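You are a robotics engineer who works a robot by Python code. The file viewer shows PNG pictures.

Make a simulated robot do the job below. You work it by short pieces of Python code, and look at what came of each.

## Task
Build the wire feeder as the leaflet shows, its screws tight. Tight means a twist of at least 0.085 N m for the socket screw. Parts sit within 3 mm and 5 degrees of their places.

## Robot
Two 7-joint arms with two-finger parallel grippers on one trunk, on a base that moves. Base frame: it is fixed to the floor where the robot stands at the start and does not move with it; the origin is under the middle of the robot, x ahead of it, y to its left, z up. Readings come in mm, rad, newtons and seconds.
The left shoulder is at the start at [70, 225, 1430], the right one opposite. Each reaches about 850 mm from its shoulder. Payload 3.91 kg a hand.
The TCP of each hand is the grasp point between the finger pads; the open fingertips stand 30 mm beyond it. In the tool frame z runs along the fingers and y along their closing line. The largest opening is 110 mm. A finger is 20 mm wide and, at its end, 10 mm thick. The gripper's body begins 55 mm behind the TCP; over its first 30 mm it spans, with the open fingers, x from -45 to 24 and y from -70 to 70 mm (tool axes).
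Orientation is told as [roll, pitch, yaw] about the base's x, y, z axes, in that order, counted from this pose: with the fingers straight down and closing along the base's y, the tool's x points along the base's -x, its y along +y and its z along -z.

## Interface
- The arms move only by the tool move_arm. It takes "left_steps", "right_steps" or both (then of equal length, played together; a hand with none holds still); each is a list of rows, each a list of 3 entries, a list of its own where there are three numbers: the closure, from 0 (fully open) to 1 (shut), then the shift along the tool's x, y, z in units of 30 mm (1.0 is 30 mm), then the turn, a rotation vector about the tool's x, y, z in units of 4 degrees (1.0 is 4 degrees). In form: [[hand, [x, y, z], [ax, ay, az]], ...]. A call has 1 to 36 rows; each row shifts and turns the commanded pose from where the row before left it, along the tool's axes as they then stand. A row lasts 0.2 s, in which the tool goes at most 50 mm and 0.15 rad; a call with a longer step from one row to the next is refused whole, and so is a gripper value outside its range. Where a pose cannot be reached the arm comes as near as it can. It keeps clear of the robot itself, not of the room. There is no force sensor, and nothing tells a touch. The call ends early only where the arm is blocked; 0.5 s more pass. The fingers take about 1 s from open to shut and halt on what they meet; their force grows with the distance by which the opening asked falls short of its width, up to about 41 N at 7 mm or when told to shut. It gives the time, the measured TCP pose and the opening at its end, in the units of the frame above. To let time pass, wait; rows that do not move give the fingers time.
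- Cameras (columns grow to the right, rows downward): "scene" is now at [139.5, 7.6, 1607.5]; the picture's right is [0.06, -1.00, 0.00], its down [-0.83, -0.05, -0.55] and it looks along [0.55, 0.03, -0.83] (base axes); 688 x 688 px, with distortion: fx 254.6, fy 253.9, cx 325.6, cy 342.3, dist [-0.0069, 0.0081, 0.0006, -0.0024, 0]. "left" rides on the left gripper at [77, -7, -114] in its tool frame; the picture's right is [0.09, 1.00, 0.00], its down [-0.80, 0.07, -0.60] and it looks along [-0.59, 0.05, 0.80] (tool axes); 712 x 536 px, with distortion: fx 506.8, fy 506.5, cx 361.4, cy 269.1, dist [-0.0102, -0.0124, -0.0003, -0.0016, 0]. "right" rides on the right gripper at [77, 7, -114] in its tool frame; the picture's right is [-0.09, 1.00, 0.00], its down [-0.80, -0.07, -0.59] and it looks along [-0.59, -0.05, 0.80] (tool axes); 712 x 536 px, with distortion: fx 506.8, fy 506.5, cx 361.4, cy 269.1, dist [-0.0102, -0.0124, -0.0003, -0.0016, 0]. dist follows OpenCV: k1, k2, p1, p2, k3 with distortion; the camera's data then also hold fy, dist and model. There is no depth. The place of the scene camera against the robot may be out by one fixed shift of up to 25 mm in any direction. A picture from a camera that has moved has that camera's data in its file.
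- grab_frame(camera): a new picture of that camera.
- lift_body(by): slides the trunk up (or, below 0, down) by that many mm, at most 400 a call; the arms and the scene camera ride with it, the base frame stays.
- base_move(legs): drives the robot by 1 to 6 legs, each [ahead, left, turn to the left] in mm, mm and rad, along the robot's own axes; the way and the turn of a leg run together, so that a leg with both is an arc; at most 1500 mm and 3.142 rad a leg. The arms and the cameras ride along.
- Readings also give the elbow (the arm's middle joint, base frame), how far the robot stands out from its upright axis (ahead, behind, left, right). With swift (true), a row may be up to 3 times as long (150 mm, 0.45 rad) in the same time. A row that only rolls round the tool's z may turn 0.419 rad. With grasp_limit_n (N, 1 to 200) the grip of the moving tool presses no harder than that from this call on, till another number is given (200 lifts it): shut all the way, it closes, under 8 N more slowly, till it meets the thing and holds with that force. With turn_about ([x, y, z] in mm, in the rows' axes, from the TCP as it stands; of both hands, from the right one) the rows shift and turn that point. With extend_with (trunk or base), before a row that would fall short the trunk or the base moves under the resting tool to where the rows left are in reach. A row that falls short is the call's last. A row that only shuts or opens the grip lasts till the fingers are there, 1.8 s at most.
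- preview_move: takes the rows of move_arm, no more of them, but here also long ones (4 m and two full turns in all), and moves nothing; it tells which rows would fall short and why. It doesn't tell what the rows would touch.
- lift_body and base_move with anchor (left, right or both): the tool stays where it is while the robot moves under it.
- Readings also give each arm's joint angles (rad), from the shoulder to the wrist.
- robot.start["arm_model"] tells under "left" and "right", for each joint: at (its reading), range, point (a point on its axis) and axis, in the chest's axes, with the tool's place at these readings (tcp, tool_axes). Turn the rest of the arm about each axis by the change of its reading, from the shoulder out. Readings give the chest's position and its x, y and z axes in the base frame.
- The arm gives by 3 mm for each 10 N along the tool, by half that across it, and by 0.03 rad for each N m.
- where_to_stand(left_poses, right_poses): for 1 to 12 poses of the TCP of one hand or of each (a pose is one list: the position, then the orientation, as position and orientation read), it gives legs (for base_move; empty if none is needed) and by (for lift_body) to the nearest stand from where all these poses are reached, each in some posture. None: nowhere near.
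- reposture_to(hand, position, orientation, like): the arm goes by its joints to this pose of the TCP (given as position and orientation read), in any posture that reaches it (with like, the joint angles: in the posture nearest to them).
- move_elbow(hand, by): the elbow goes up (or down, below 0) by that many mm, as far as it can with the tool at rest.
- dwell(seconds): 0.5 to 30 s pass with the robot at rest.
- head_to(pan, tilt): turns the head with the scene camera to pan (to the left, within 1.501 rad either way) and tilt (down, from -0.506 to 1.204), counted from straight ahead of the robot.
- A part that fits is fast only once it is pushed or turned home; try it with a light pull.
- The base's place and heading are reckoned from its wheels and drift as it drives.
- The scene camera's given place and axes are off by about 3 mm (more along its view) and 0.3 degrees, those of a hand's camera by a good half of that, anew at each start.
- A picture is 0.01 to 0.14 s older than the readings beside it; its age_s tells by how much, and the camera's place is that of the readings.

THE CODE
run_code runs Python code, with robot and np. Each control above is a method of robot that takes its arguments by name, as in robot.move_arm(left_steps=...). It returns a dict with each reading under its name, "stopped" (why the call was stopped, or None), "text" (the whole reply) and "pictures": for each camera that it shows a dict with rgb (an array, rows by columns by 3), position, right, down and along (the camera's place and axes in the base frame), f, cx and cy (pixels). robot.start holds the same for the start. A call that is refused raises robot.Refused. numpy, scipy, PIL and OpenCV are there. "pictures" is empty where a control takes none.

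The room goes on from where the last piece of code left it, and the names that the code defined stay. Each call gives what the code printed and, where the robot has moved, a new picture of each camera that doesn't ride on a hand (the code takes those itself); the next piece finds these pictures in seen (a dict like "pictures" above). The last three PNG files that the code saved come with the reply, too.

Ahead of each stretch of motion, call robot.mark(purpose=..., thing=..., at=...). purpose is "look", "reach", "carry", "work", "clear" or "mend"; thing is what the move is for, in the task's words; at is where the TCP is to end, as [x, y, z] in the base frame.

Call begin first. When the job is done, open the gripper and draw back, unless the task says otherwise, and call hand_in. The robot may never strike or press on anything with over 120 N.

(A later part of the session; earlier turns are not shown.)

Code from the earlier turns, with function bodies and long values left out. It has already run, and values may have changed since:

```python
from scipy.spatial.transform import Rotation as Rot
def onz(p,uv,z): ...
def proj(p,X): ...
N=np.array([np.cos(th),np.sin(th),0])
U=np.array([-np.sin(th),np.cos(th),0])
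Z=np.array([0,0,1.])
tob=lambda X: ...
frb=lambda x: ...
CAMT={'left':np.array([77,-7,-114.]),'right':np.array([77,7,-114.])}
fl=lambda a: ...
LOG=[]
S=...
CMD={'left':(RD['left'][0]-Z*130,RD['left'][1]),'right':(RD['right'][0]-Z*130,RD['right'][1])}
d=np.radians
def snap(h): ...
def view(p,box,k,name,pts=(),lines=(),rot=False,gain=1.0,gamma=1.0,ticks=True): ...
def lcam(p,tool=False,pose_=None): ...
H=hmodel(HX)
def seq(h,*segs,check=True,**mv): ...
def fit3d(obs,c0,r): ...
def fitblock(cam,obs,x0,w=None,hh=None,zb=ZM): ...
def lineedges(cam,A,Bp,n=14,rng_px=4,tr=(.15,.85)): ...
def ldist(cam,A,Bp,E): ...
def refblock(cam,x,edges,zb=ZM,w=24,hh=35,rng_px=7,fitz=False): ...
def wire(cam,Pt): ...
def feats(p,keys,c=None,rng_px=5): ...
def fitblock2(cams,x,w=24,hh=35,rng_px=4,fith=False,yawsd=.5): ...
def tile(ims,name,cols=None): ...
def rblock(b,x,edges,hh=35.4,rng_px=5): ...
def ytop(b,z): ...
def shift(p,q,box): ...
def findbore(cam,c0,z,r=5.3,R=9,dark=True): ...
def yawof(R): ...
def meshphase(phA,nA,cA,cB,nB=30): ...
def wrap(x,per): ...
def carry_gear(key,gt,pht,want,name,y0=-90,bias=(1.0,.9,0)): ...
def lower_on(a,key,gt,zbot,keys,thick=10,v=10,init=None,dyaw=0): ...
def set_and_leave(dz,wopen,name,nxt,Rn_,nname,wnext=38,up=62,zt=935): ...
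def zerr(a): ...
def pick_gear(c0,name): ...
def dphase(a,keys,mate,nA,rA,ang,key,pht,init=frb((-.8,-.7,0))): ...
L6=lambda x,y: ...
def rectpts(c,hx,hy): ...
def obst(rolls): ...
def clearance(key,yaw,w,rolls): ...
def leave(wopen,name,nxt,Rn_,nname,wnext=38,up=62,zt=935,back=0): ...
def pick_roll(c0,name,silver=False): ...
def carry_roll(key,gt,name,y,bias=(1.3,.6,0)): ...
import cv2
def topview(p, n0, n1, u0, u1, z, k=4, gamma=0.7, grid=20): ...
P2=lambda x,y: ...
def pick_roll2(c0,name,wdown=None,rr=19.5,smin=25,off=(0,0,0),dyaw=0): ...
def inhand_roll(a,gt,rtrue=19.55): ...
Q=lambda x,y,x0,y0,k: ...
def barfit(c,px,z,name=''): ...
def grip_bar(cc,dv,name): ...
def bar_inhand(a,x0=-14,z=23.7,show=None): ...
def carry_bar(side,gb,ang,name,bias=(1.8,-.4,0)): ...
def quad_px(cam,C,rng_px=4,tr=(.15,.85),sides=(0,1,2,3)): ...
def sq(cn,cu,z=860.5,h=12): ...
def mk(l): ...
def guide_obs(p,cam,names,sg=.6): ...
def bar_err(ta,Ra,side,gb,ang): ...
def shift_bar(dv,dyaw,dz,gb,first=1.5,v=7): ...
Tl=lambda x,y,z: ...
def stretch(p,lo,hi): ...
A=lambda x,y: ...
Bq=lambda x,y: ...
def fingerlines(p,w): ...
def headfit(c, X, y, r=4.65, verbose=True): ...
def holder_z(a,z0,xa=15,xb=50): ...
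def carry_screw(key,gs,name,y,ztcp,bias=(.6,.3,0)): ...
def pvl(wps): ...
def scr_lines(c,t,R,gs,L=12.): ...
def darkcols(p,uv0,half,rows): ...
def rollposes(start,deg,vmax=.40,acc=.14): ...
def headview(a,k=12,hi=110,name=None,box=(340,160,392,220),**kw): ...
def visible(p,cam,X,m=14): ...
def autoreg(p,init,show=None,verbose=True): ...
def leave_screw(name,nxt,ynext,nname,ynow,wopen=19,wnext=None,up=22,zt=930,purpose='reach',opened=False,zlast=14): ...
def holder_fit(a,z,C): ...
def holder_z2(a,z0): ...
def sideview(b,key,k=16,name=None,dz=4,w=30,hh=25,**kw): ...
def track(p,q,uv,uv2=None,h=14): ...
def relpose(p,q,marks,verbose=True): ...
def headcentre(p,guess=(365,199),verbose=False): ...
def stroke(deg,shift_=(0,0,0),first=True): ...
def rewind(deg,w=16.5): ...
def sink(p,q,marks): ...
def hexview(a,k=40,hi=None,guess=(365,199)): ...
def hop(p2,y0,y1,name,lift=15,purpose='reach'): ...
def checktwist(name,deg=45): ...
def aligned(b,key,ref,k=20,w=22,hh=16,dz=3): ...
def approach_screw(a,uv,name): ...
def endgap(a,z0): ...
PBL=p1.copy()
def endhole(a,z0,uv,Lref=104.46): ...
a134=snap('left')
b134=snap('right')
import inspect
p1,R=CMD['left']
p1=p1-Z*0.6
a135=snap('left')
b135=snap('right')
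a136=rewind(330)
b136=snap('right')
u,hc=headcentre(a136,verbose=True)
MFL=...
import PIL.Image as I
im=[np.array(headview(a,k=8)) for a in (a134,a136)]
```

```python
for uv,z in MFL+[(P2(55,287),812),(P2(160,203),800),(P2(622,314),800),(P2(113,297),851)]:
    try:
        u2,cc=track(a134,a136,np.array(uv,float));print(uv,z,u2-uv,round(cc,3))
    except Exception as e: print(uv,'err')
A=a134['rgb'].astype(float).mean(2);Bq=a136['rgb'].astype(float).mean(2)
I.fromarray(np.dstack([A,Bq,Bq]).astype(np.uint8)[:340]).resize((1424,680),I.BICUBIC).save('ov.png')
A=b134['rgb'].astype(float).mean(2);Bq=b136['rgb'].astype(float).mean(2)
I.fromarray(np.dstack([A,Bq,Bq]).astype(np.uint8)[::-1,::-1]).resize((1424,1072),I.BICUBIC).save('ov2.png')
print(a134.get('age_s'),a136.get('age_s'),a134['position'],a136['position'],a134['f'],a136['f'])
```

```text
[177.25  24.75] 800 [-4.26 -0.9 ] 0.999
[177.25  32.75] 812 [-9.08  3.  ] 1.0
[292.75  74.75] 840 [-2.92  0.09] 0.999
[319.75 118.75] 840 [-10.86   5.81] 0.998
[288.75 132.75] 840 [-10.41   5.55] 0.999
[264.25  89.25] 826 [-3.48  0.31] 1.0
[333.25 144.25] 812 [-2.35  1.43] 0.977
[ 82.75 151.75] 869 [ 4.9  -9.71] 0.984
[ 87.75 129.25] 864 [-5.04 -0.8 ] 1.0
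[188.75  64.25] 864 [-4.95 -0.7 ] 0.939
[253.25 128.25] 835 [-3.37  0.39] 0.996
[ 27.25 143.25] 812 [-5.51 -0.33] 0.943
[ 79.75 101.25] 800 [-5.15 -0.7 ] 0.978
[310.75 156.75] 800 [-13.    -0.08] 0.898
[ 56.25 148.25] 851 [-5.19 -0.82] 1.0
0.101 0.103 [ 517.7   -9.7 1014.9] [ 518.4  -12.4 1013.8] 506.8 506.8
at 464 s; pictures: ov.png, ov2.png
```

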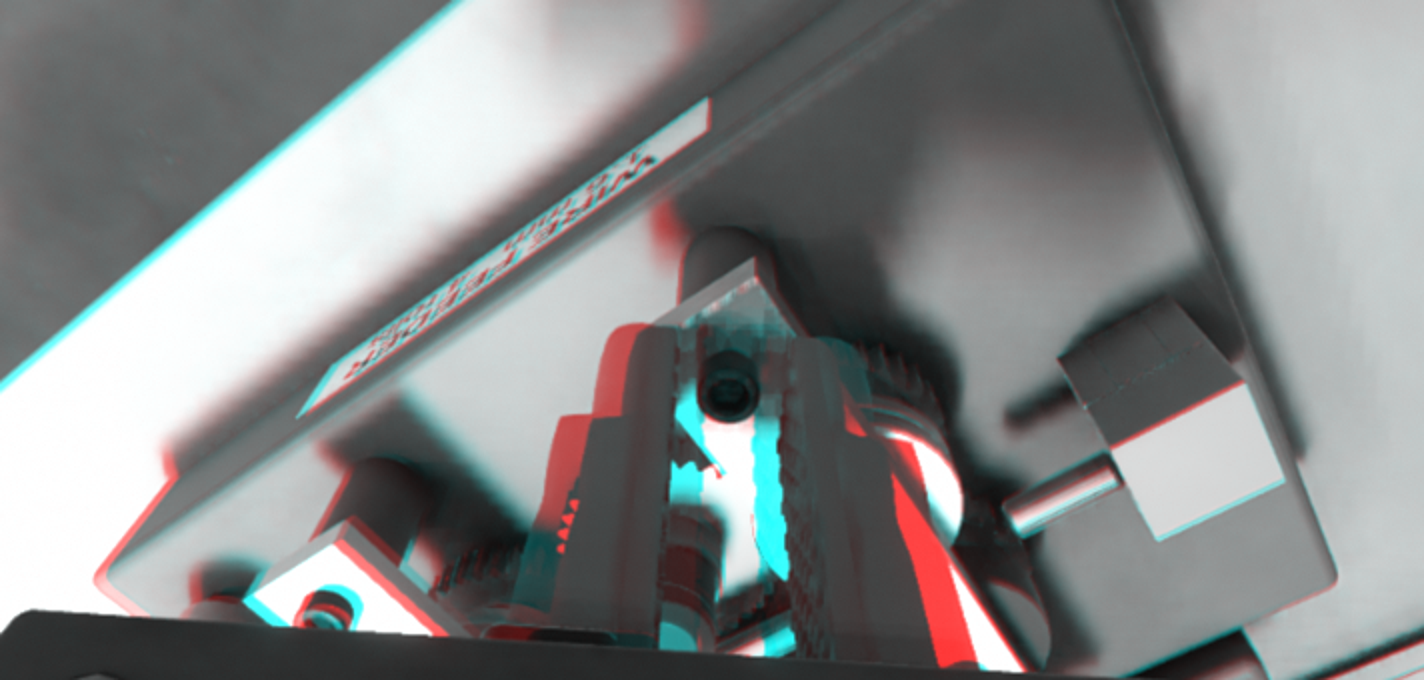

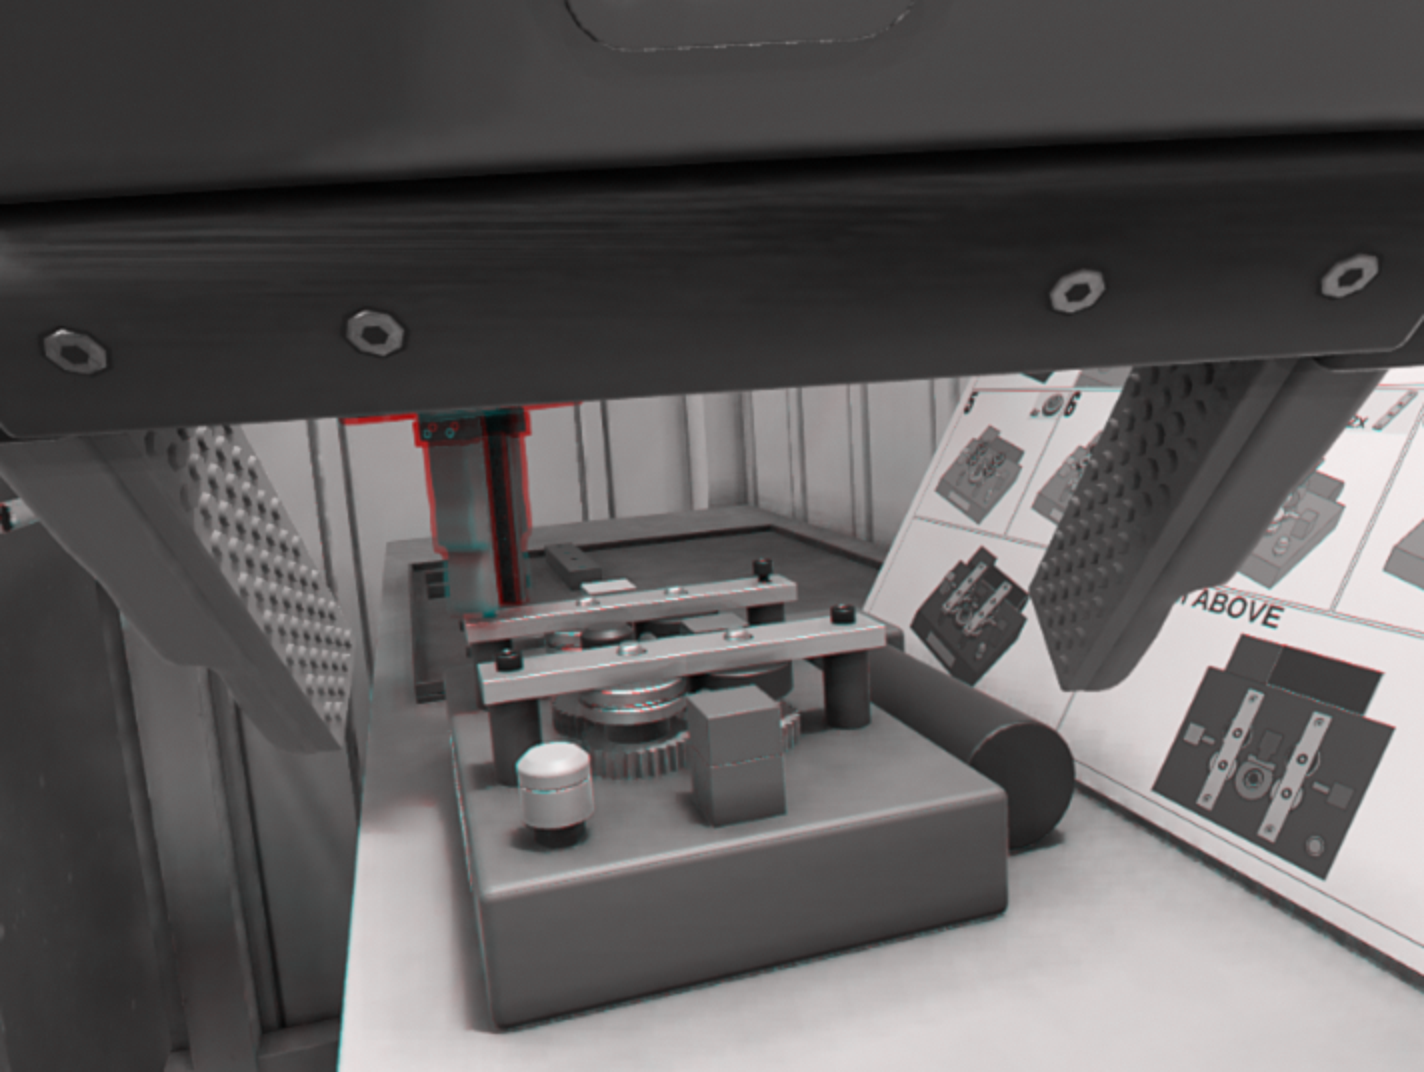

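```python
MFL=[(P2(708,98),805),(P2(708,128),818),(P2(1168,298),825),(P2(1282,482),850),(P2(1158,538),850),(P2(1060,358),825),(P2(1112,450),850),(P2(1335,578),825),(P2(345,538),864),(P2(756,258),857),(P2(1014,512),842),(P2(305,410),820),(P2(255,598),864)]
for uv,z in MFL:
    try:
        u2,cc=track(a134,a136,np.array(uv,float));print(uv,z,u2-uv,round(cc,3))
    except Exception as e: print(uv,'err')
print(sink(a134,a136,MFL))
```

```text
[353.75  48.75] 805 [-1.99 -0.48] 0.998
[353.75  63.75] 818 [-2.01 -0.32] 0.998
[583.75 148.75] 825 [0.25 0.87] 0.998
[640.75 240.75] 850 [0.68 2.25] 0.991
[578.75 268.75] 850 [0.47 2.56] 1.0
[529.75 178.75] 825 [-0.1   1.35] 0.998
[555.75 224.75] 850 [0.52 1.98] 0.999
[667.25 288.75] 825 [-0.02  2.09] 0.999
[172.25 268.75] 864 [-4.95  2.46] 0.999
[377.75 128.75] 857 [-1.4   0.49] 0.994
[506.75 255.75] 842 [-0.31  2.37] 0.998
[152.25 204.75] 820 [-5.16  1.51] 0.998
[127.25 298.75] 864 [-5.81  2.83] 0.995
  rel [ 0.93 -0.18 -2.6 ] [ 0.3  -0.09  0.22] 13 res 0.10136291833125291
  head in tool [ 1.88 -0.42 25.5 ] apparent move [ 0.34 -0.04] sunk 0.6274987128435893 hand dz -2.6000326960504503
0.6274987128435893
at 464 s; pictures: none, as the robot has not moved
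```

```python
R=CMD['left'][1]
sh=tob(R@np.array([0.0,-0.3,0]));print(sh)
a137=stroke(330,tuple(sh));headcentre(a137,verbose=True)
a138=rewind(330);b138=snap('right')
u,hc=headcentre(a138,verbose=True)
print(sink(a134,a138,MFL))
im=[np.array(headview(a,k=8)) for a in (a136,a137,a138)]
I.fromarray(np.hstack(im)).save('hh.png')
```

```text
[-0.18 -0.24  0.  ]
left n 19 t 468.7 cmd [557.01 115.52 899.2 ] err [ 0.73  1.49 -1.5 ] [ 0.02  0.11 -0.08] w 8.6 q [ 1.77  0.55 -2.23  2.11 -1.   -0.13 -2.84] cz 1278.4
 cam 256 left vs cmd (bench) [0.04 1.61 0.2 ] [ 0.01  0.05 -0.02]
   head [ 1.    0.09 25.5 ] 0.04195405892002757 r 4.668301154354232
left n 18 t 473.3 cmd [557.01 115.52 899.2 ] err [ 1.56  1.24 -1.9 ] [ 0.09 -0.07  0.18] w 17.0 q [ 1.43  0.69 -1.84  2.07 -1.31 -0.27  2.82] cz 1279.0
 cam 257 left vs cmd (bench) [0.76 0.87 0.4 ] [ 0.14 -0.18  0.13]
 cam 258 right vs cmd (bench) [-0.04 -1.36 -0.4 ] [ 0.08  0.13 -0.19]
   head [ 1.17 -0.6  25.5 ] 0.0013209992168516926 r 4.8077123360198595
  rel [ 0.06  0.72 -2.81] [ 0.2  -0.24  0.25] 13 res 0.15914012829948485
  head in tool [ 1.17 -0.6  25.5 ] apparent move [ 0.92 -0.05] sunk 1.6847118191124446 hand dz -2.8112385601253043
1.6847118191124446
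at 473 s; pictures: scene, hh.png
```

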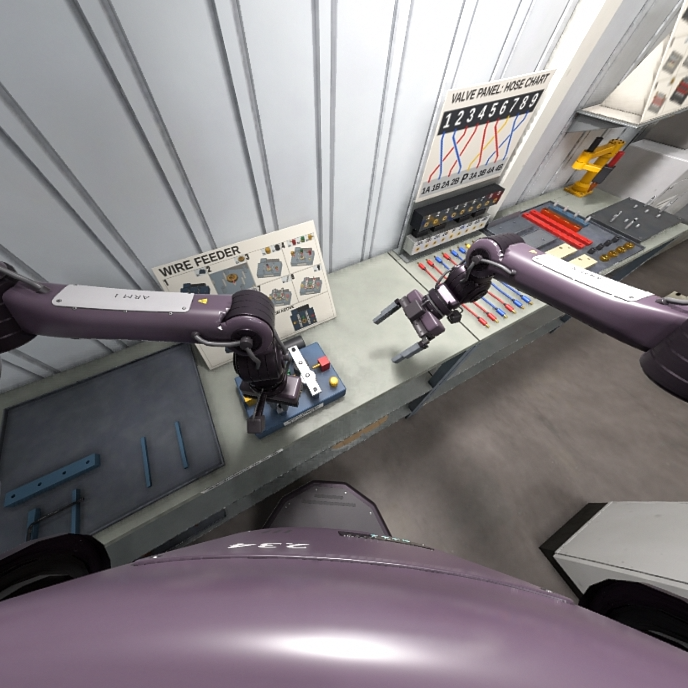

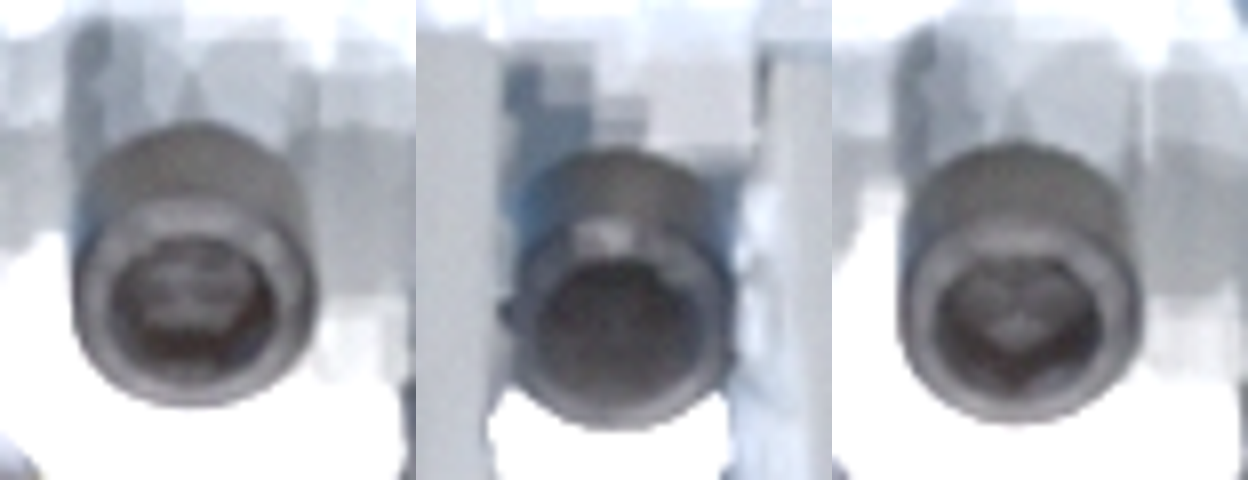

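```python
im=[np.array(sideview(b,'pFL',k=10,w=26,hh=18)) for b in (b134,b136,b138)]
I.fromarray(np.hstack(im)).save('ss.png')
print(tob(S['left_position']) if 'left_position' in S else [k for k in S.keys()])
for p in LOG[-12:]:
    if p['h']=='left': print(p['id'],tob(p['cmd'][0]),tob(p['tcp'][0]),yawof(p['cmd'][1]),p['w'])
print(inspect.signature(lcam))
# earlier pFR pictures
for p in LOG:
    if p['h']=='left' and abs(tob(p['cmd'][0])[1]-27)<5 and abs(tob(p['cmd'][0])[0]-557)<5 and p['cmd'][0][2]<902: print(p['id'],tob(p['cmd'][0]),tob(p['tcp'][0]),round(yawof(p['cmd'][1])),p['w'],tob(p['position'])[2])
```

```text
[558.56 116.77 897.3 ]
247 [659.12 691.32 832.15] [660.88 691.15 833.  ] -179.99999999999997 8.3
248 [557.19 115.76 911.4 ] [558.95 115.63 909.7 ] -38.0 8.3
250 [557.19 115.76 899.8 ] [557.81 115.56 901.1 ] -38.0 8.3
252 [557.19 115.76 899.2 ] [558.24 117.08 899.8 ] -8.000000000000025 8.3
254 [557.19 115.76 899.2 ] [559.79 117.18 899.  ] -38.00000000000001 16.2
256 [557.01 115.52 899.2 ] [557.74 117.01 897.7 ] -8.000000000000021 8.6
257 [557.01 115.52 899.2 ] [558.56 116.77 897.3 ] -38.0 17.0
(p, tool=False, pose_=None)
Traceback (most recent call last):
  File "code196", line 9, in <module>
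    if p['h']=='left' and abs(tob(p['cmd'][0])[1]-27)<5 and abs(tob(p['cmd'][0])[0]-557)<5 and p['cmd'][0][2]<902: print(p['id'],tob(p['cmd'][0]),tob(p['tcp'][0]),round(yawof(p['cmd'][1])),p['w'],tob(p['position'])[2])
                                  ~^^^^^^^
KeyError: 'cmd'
at 473 s; pictures: ss.png
```

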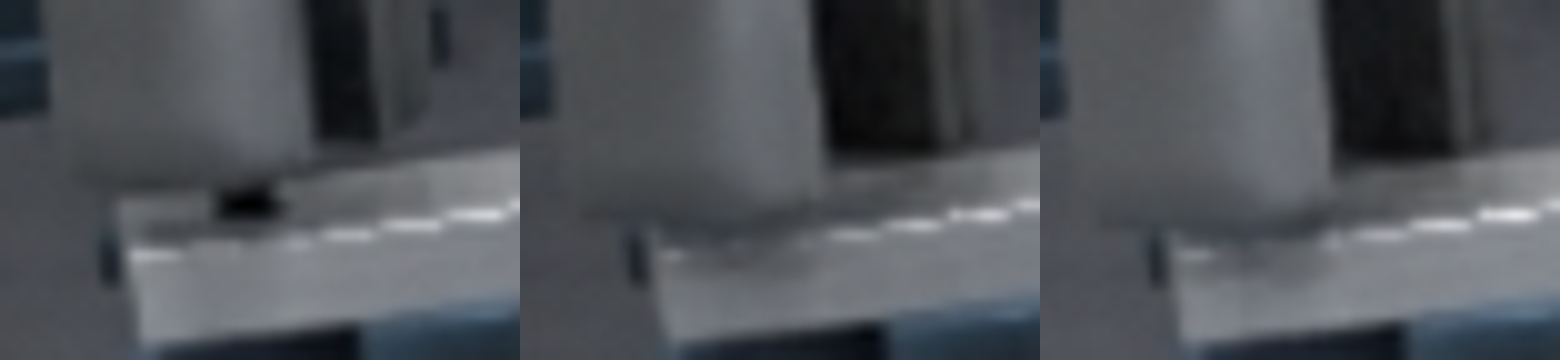

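```python
for p in LOG:
    if p.get('h')=='left' and 'cmd' in p and p['cmd'][0][2]<902 and p['cmd'][0][2]>890 and 540<tob(p['cmd'][0])[0]<700 and 0<tob(p['cmd'][0])[1]<130 and p['id']>170:
        t,R=p['cmd']
        print(p['id'],tob(t),'tcp z',round(p['tcp'][0][2],1),round(yawof(R)),p['w'],'cam z vs cmd',round((p['position']-t-R@CAMT['left'])[2],2))
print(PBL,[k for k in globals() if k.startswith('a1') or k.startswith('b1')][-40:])
```

```text
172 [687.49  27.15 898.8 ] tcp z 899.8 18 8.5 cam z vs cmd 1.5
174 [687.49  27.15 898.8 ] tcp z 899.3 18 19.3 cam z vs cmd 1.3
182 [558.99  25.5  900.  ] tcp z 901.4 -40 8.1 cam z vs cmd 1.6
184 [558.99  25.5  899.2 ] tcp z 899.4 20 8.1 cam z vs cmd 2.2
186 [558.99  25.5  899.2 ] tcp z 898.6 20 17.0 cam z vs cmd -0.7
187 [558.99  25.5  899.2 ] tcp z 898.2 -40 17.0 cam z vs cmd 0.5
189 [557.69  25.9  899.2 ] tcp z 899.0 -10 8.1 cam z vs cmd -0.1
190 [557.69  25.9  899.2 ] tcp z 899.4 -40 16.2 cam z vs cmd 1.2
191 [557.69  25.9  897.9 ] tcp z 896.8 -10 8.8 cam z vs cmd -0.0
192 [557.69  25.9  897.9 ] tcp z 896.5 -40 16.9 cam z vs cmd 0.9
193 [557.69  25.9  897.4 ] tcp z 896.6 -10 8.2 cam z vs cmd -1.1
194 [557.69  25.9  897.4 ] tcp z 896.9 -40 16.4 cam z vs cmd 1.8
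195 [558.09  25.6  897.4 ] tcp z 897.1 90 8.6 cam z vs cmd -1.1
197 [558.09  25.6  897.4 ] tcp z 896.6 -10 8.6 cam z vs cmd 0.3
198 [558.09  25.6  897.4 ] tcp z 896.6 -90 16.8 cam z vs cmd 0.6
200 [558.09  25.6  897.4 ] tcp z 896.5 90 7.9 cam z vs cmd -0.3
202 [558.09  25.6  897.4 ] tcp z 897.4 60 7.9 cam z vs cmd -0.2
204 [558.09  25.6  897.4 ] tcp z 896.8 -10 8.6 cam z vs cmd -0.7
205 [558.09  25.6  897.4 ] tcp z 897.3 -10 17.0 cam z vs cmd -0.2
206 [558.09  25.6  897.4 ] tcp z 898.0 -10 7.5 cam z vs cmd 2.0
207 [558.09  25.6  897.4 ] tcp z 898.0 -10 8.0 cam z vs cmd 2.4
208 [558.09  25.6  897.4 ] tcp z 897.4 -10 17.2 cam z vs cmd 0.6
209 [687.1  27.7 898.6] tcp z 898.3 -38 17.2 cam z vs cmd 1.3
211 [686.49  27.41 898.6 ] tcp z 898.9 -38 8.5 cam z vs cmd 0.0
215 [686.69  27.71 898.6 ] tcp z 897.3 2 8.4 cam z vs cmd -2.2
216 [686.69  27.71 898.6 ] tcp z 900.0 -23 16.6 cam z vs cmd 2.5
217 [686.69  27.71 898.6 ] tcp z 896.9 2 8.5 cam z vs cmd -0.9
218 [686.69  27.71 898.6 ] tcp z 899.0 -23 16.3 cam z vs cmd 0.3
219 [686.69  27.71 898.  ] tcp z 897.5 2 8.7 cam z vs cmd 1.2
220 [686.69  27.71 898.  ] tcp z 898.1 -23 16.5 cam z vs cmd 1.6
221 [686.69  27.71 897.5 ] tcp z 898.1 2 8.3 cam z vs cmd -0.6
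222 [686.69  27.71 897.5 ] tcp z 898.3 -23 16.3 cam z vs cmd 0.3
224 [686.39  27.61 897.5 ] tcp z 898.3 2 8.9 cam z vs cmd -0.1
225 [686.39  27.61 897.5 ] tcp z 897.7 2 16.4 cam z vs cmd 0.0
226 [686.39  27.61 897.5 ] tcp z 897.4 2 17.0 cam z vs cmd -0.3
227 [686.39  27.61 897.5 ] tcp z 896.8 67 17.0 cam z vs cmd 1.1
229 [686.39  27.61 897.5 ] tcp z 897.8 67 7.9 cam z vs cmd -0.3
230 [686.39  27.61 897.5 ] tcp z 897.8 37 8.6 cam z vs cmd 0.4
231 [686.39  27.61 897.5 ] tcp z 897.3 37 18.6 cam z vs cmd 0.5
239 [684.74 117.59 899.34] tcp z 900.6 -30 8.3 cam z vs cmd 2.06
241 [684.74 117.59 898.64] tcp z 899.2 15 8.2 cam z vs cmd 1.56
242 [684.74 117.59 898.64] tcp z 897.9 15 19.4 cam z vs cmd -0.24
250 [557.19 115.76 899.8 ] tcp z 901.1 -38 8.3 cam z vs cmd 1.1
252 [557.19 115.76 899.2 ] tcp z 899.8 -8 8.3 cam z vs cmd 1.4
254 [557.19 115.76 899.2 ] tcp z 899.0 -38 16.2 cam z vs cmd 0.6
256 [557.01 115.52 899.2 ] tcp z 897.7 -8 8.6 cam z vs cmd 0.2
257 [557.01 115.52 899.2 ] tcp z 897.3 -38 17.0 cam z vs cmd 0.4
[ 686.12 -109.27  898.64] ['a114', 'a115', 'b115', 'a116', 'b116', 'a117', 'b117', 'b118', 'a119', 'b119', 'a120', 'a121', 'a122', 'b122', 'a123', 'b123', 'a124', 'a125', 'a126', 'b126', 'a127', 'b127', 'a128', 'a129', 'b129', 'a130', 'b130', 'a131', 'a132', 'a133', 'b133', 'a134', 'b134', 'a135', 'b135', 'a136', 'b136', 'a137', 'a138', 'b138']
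at 473 s; pictures: none, as the robot has not moved
```

```python
R=CMD['left'][1]
sh=tob(R@np.array([0.0,-0.3,0]))+np.array([0,0,-0.6]);print(sh)
a139=stroke(330,tuple(sh));headcentre(a139,verbose=True)
a140=rewind(330);b140=snap('right')
u,hc=headcentre(a140,verbose=True)
print(sink(a134,a140,MFL))
im=[np.array(headview(a,k=8)) for a in (a138,a139,a140)]
I.fromarray(np.hstack(im)).save('hh.png')
im=[np.array(sideview(b,'pFL',k=10,w=26,hh=18)) for b in (b138,b140)]
I.fromarray(np.hstack(im)).save('ss.png')
```

```text
[-0.18 -0.24 -0.6 ]
left n 19 t 478.1 cmd [556.82 115.29 898.6 ] err [ 1.05  1.35 -2.3 ] [0.18 0.03 0.09] w 8.3 q [ 1.81  0.51 -2.29  2.11 -0.95 -0.11 -2.81] cz 1279.1
 cam 259 left vs cmd (bench) [ 1.31  1.16 -1.3 ] [ 0.13 -0.1   0.1 ]
   head [ 0.81  0.09 25.5 ] 0.014009879260989955 r 4.675299885211041
left n 18 t 482.4 cmd [556.82 115.29 898.6 ] err [1.49 0.34 1.5 ] [ 0.22 -0.1   0.01] w 16.3 q [ 1.47  0.67 -1.89  2.08 -1.27 -0.26  2.83] cz 1280.7
 cam 260 left vs cmd (bench) [-0.76  0.53  0.7 ] [ 0.03 -0.16 -0.11]
 cam 261 right vs cmd (bench) [-0.08 -1.27 -0.5 ] [ 0.09  0.11 -0.18]
   head [ 2.47  0.36 25.5 ] 0.0026723859398329886 r 4.747012859939571
  rel [-0.59 -0.27 -1.77] [ 0.23 -0.38  0.24] 13 res 0.16537829479796512
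  head in tool [ 2.47  0.36 25.5 ] apparent move [ 1.51 -0.17] sunk 2.7719989178263202 hand dz -1.7722836456177815
2.7719989178263202
at 482 s; pictures: scene, hh.png, ss.png
```

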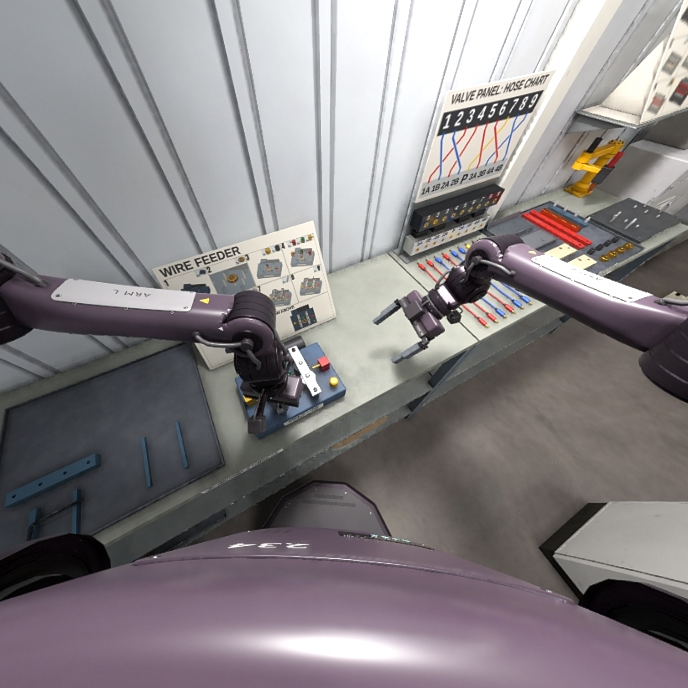

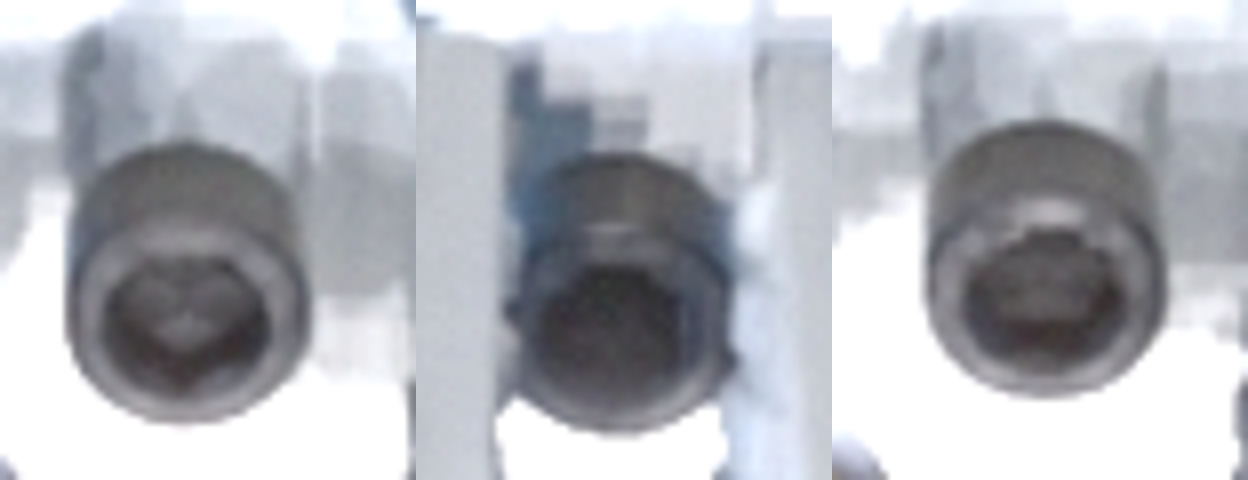

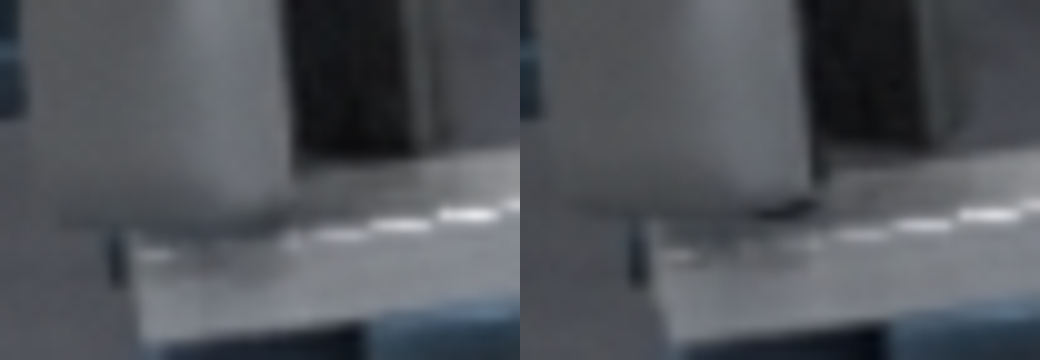

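```python
R=CMD['left'][1]
sh=tob(R@np.array([0.0,0.15,0]))+np.array([0,0,-0.8]);print(sh)
a141=stroke(330,tuple(sh));headcentre(a141,verbose=True)
a142=rewind(330);b142=snap('right')
u,hc=headcentre(a142,verbose=True)
print(sink(a134,a142,MFL))
im=[np.array(headview(a,k=8)) for a in (a140,a141,a142)]
I.fromarray(np.hstack(im)).save('hh.png')
im=[np.array(sideview(b,'pFL',k=10,w=26,hh=18)) for b in (b140,b142)]
I.fromarray(np.hstack(im)).save('ss.png')
```

```text
[ 0.09  0.12 -0.8 ]
left n 19 t 487.1 cmd [556.91 115.41 897.8 ] err [1.59 1.23 0.1 ] [ 0.31  0.13 -0.37] w 8.7 q [ 1.81  0.52 -2.28  2.12 -0.96 -0.11 -2.82] cz 1277.1
 cam 262 left vs cmd (bench) [-0.05  0.72  0.2 ] [ 0.21 -0.02 -0.31]
   head [ 1.74 -0.06 25.5 ] 0.041945065787216684 r 4.5667130151180695
left n 18 t 491.9 cmd [556.91 115.41 897.8 ] err [ 0.78  2.97 -2.  ] [ 0.18 -0.14 -0.22] w 16.7 q [ 1.48  0.68 -1.9   2.08 -1.26 -0.25  2.83] cz 1276.8
 cam 263 left vs cmd (bench) [ 0.09  1.37 -1.6 ] [ 0.02 -0.23 -0.1 ]
 cam 264 right vs cmd (bench) [-0.14 -1.39 -0.4 ] [ 0.08  0.13 -0.2 ]
   head [ 1.24 -0.51 25.5 ] 0.03823308907850498 r 4.775755699886685
  rel [-0.44  0.87 -3.98] [ 0.07 -0.45  0.15] 13 res 0.21580130897247768
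  head in tool [ 1.24 -0.51 25.5 ] apparent move [ 2.02 -0.21] sunk 3.700353883706997 hand dz -3.9766177091817916
3.700353883706997
at 492 s; pictures: scene, hh.png, ss.png
```

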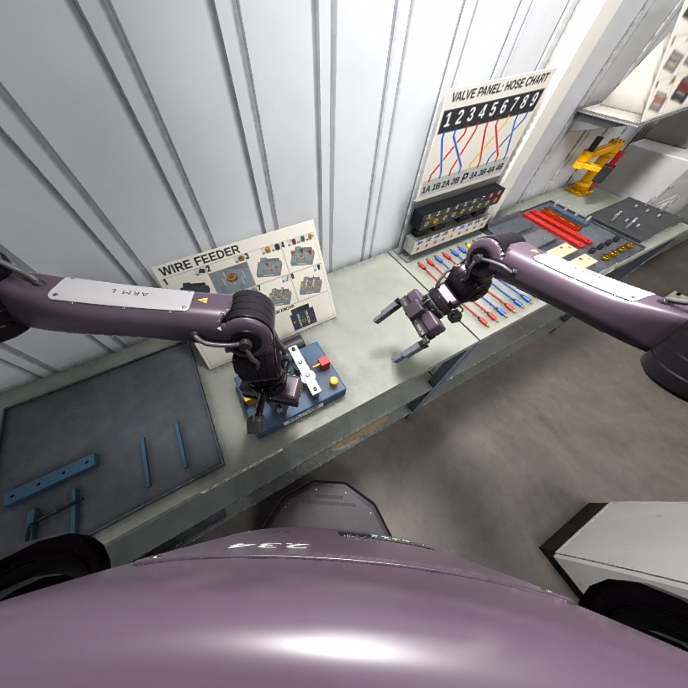

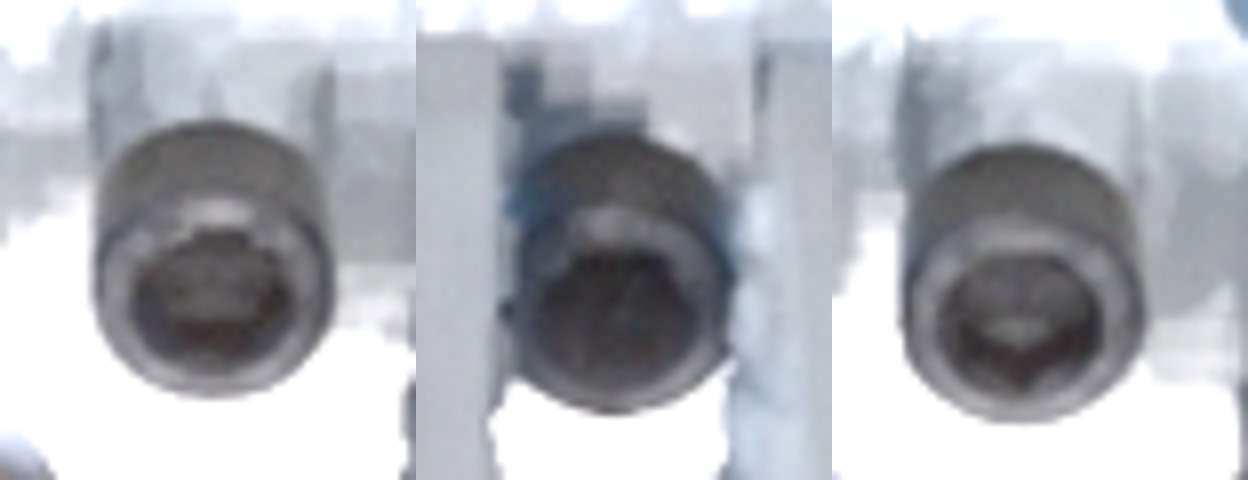

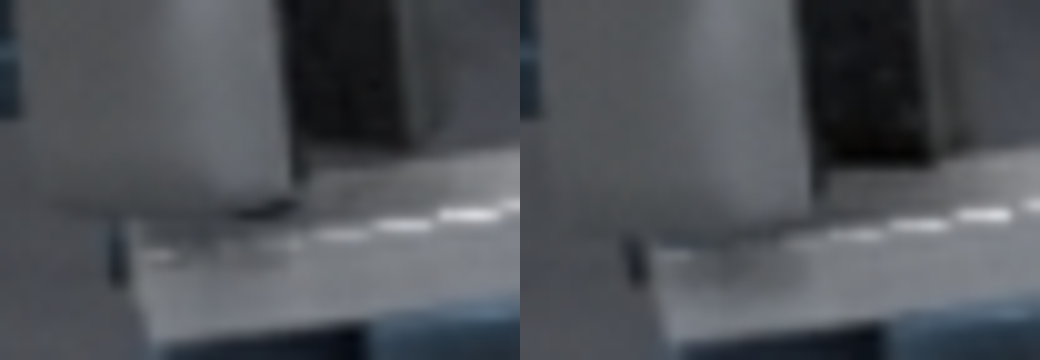

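```python
a143=stroke(330);headcentre(a143,verbose=True)
a144=rewind(330);b144=snap('right')
u,hc=headcentre(a144,verbose=True)
print(sink(a134,a144,MFL))
im=[np.array(headview(a,k=8)) for a in (a142,a143,a144)]
I.fromarray(np.hstack(im)).save('hh.png')
im=[np.array(sideview(b,'pFL',k=10,w=26,hh=18)) for b in (b142,b144)]
I.fromarray(np.hstack(im)).save('ss.png')
```

```text
left n 18 t 496.3 cmd [556.91 115.41 897.8 ] err [ 0.6   2.59 -2.5 ] [ 0.06  0.05 -0.08] w 8.3 q [ 1.8   0.52 -2.28  2.12 -0.96 -0.12 -2.83] cz 1277.9
 cam 265 left vs cmd (bench) [-0.02  1.57 -1.3 ] [-0.03  0.02 -0.11]
   head [ 1.09  0.03 25.5 ] 0.04387073899901939 r 4.521114401257224
left n 18 t 500.8 cmd [556.91 115.41 897.8 ] err [ 0.86  0.56 -0.9 ] [0.03 0.13 0.01] w 16.4 q [ 1.45  0.68 -1.88  2.07 -1.27 -0.26  2.82] cz 1279.4
 cam 266 left vs cmd (bench) [ 0.04 -0.03 -0.1 ] [ 0.07 -0.    0.14]
 cam 267 right vs cmd (bench) [-0.04 -1.36 -0.4 ] [ 0.07  0.13 -0.19]
   head [ 2.21 -0.51 25.5 ] 0.039956601946625536 r 4.791276059938838
  rel [-0.01  0.63 -3.9 ] [ 0.04 -0.24  0.4 ] 13 res 0.21223675078100374
  head in tool [ 2.21 -0.51 25.5 ] apparent move [ 2.49 -0.21] sunk 4.575876374161946 hand dz -3.9004814953336253
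4.575876374161946
at 501 s; pictures: scene, hh.png, ss.png
```

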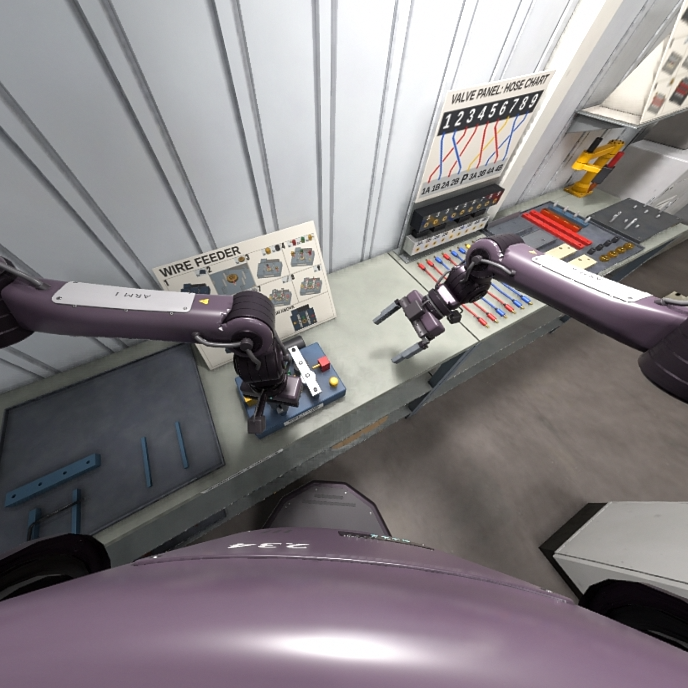

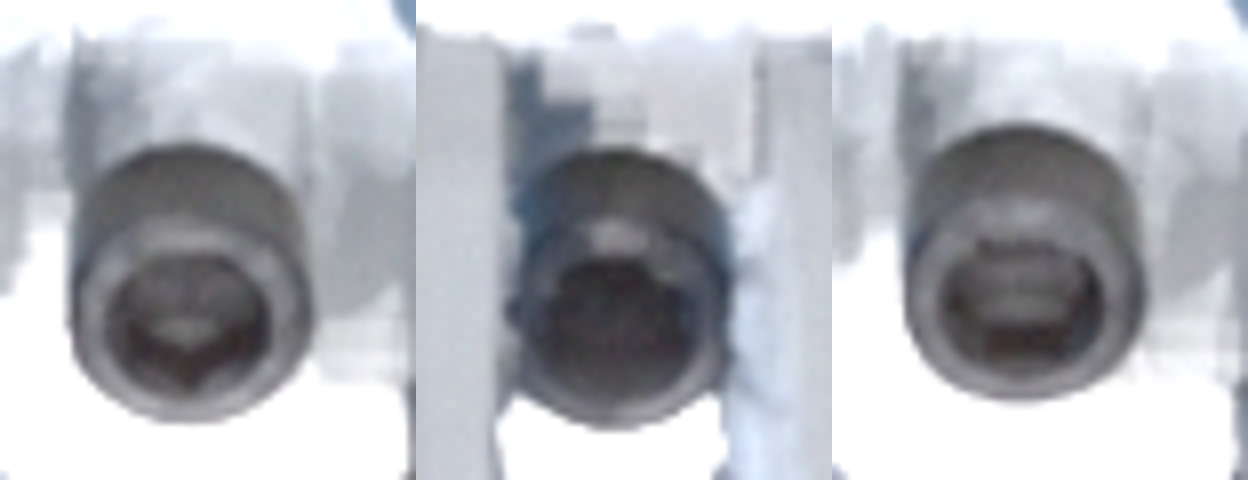

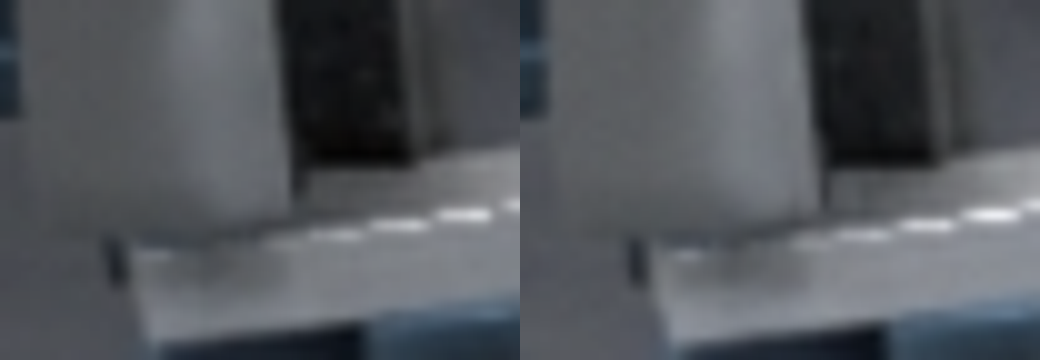

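```python
def finish(fast,slow,shift_=(0,0,0)):
    p1,R=CMD['left'];pre=[]
    if np.linalg.norm(shift_)>0: p1=p1+frb(shift_);pre=[('r',[(p1,R)])]
    # one flowing sweep: quick at first, 0.17 rad a row near the seat
    w=[];tot=d(fast+slow);a=0;v=0
    while a<tot-1e-6:
        vm=.40 if a<d(fast)-.45 else max(.17,v-.12)
        v=min(v+.14,vm,max(.05,np.sqrt(2*.06*(tot-a))),tot-a);a+=v;w.append(a)
    ps=[(p1,R@Rot.from_rotvec([0,0,x]).as_matrix()) for x in w]
    print(np.round(np.diff(np.r_[0,w]),2))
    seq('left',*pre,('g',0),('r',ps))
    return snap('left')
R=CMD['left'][1]
a145=finish(130,105,tuple(tob(R@np.array([0,-0.25,0]))));headcentre(a145,verbose=True)
print(yawof(CMD['left'][1]))
im=[np.array(headview(a,k=8)) for a in (a144,a145)]
I.fromarray(np.hstack(im)).save('hh.png')
view(a145,(0,0,712,536),1,'a145.png')
```

```text
[0.14 0.28 0.4  0.4  0.4  0.4  0.28 0.17 0.17 0.17 0.17 0.17 0.17 0.17 0.17 0.17 0.17 0.1 ]
left n 20 t 505.6 cmd [556.76 115.21 897.8 ] err [ 0.16  1.42 -2.2 ] [ 0.01  0.23 -0.2 ] w 8.1 q [ 1.77  0.55 -2.22  2.12 -1.01 -0.12 -1.18] cz 1272.7
 cam 268 left vs cmd (bench) [ 0.03 -0.11 -0.4 ] [ 0.12  0.24 -0.1 ]
   head [-0.09 -0.02 25.5 ] 0.05231969180994955 r 4.123987318882962
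87.00000000000004
at 506 s; pictures: scene, hh.png, a145.png
```

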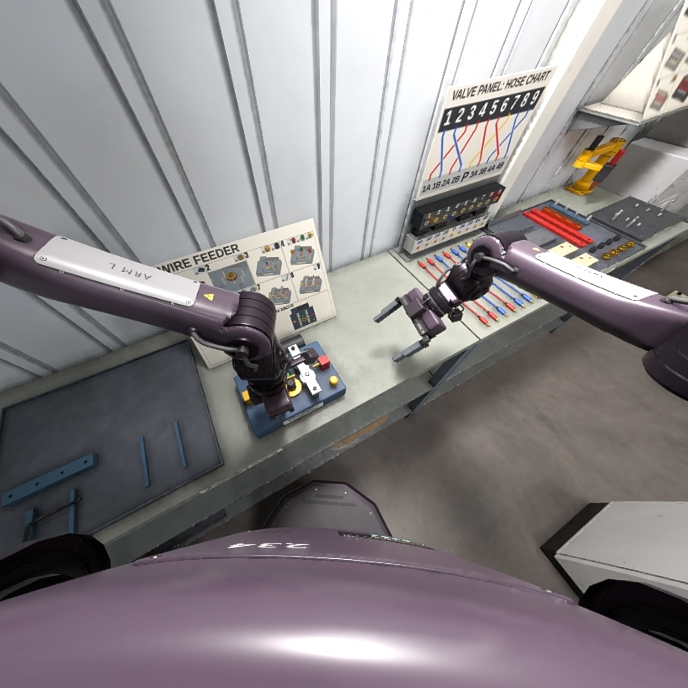

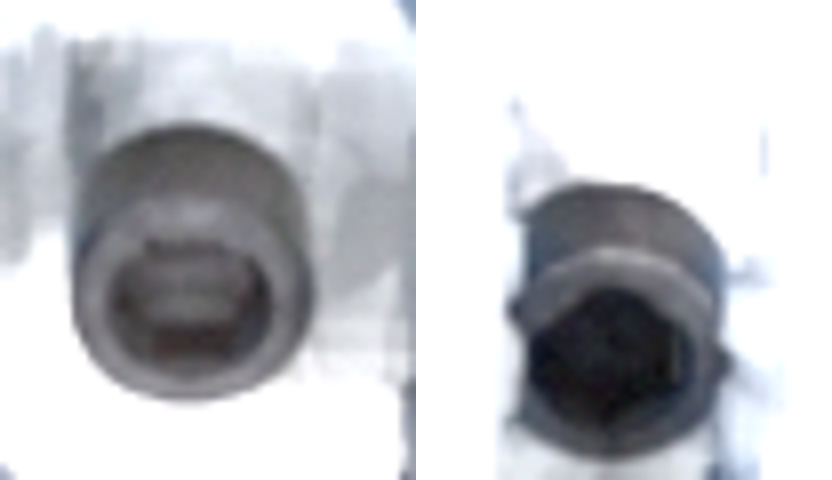

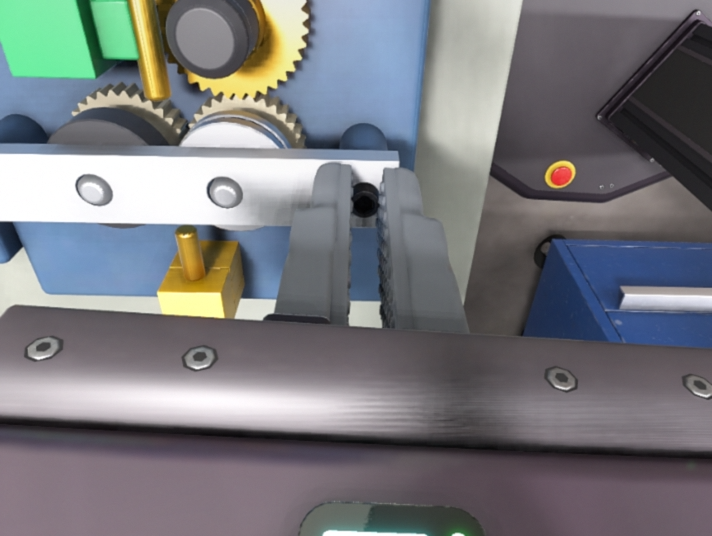

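```python
seq('left',('r',rollposes(CMD['left'],30,acc=.08,vmax=.2)))
a146=snap('left');b146=snap('right');headcentre(a146,verbose=True)
im=[np.array(headview(a,k=10,box=(340,170,392,228))) for a in (a145,a146)]
I.fromarray(np.hstack(im)).save('hh.png')
sideview(b146,'pFL',k=14,name='ss.png')
```

```text
left n 5 t 506.8 cmd [556.76 115.21 897.8 ] err [-0.15  0.79 -2.6 ] [-0.18  0.25  0.18] w 8.7 q [ 1.76  0.56 -2.22  2.11 -1.01 -0.13 -1.71] cz 1275.6
 cam 269 left vs cmd (bench) [-0.47  0.07 -1.4 ] [-0.06  0.2   0.29]
 cam 270 right vs cmd (bench) [-0.42 -1.49 -0.5 ] [ 0.09  0.12 -0.19]
   head [ 0.41  0.08 25.5 ] 0.0658437498024309 r 4.355489559737587
at 507 s; pictures: scene, hh.png, ss.png
```

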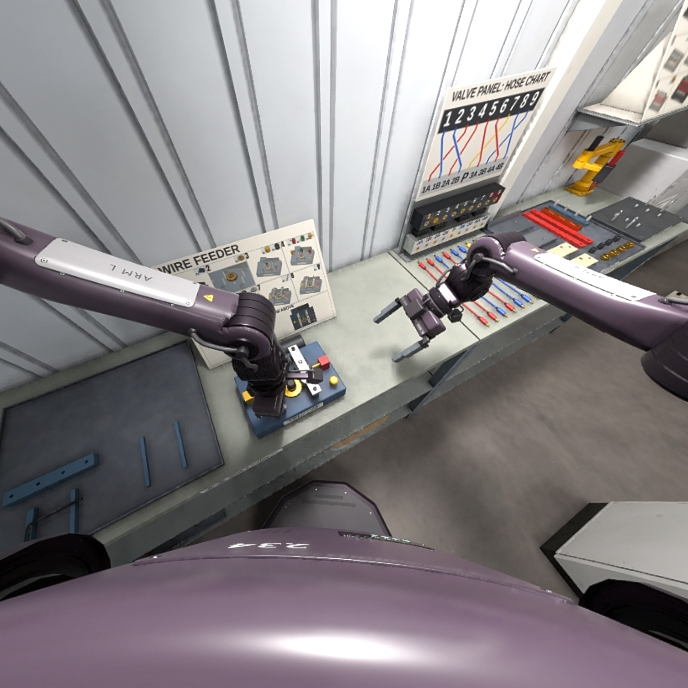

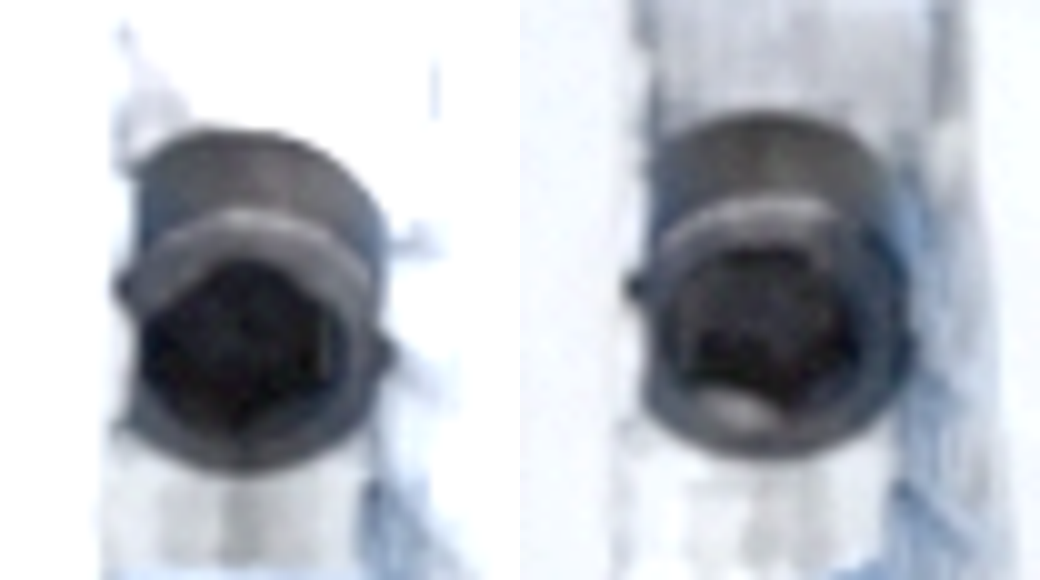

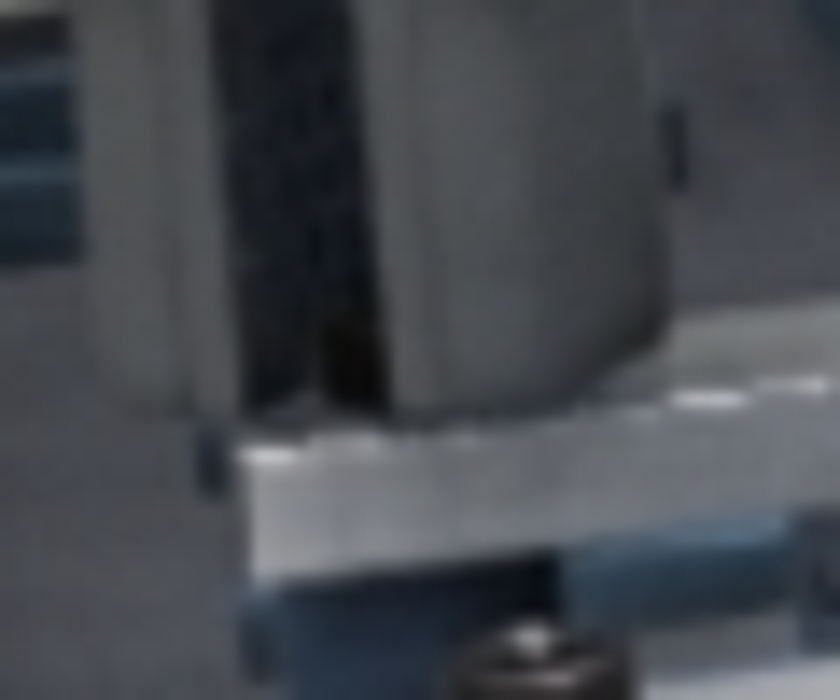

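```python
def rect(a,ztop=None,k=40,half=6.5,frame='bench',hi=110,cen=None):
    c=lcam(a);t,R=a['cmd'];z=t[2]-25.5 if ztop is None else ztop
    u,_=headcentre(a)
    if cen is not None:u=np.array(cen,float)
    X=onz(c,u,z);g=np.arange(-half,half,1/k)
    if frame=='bench': ex,ey=-U,-N
    else: ex,ey=R[:,1],-R[:,0]
    Pts=X+g[None,:,None]*ex+g[:,None,None]*ey
    uv=proj(c,Pts.reshape(-1,3)).reshape(len(g),len(g),2).astype(np.float32)
    im=cv2.remap(a['rgb'].astype(np.float32),uv[...,0],uv[...,1],cv2.INTER_CUBIC)
    return (255*np.clip(im/hi,0,1)**.7).astype(np.uint8)
ims=[rect(a,frame='tool',k=32) for a in (a144,a145,a146)]
ims2=[rect(a,frame='bench',k=32) for a in (a144,a145,a146)]
I.fromarray(np.vstack([np.hstack(ims),np.hstack(ims2)])).save('rr.png')
print([round(yawof(a['cmd'][1])) for a in (a144,a145,a146)])
```

```text
[-38, 87, 57]
at 507 s; pictures: rr.png
```

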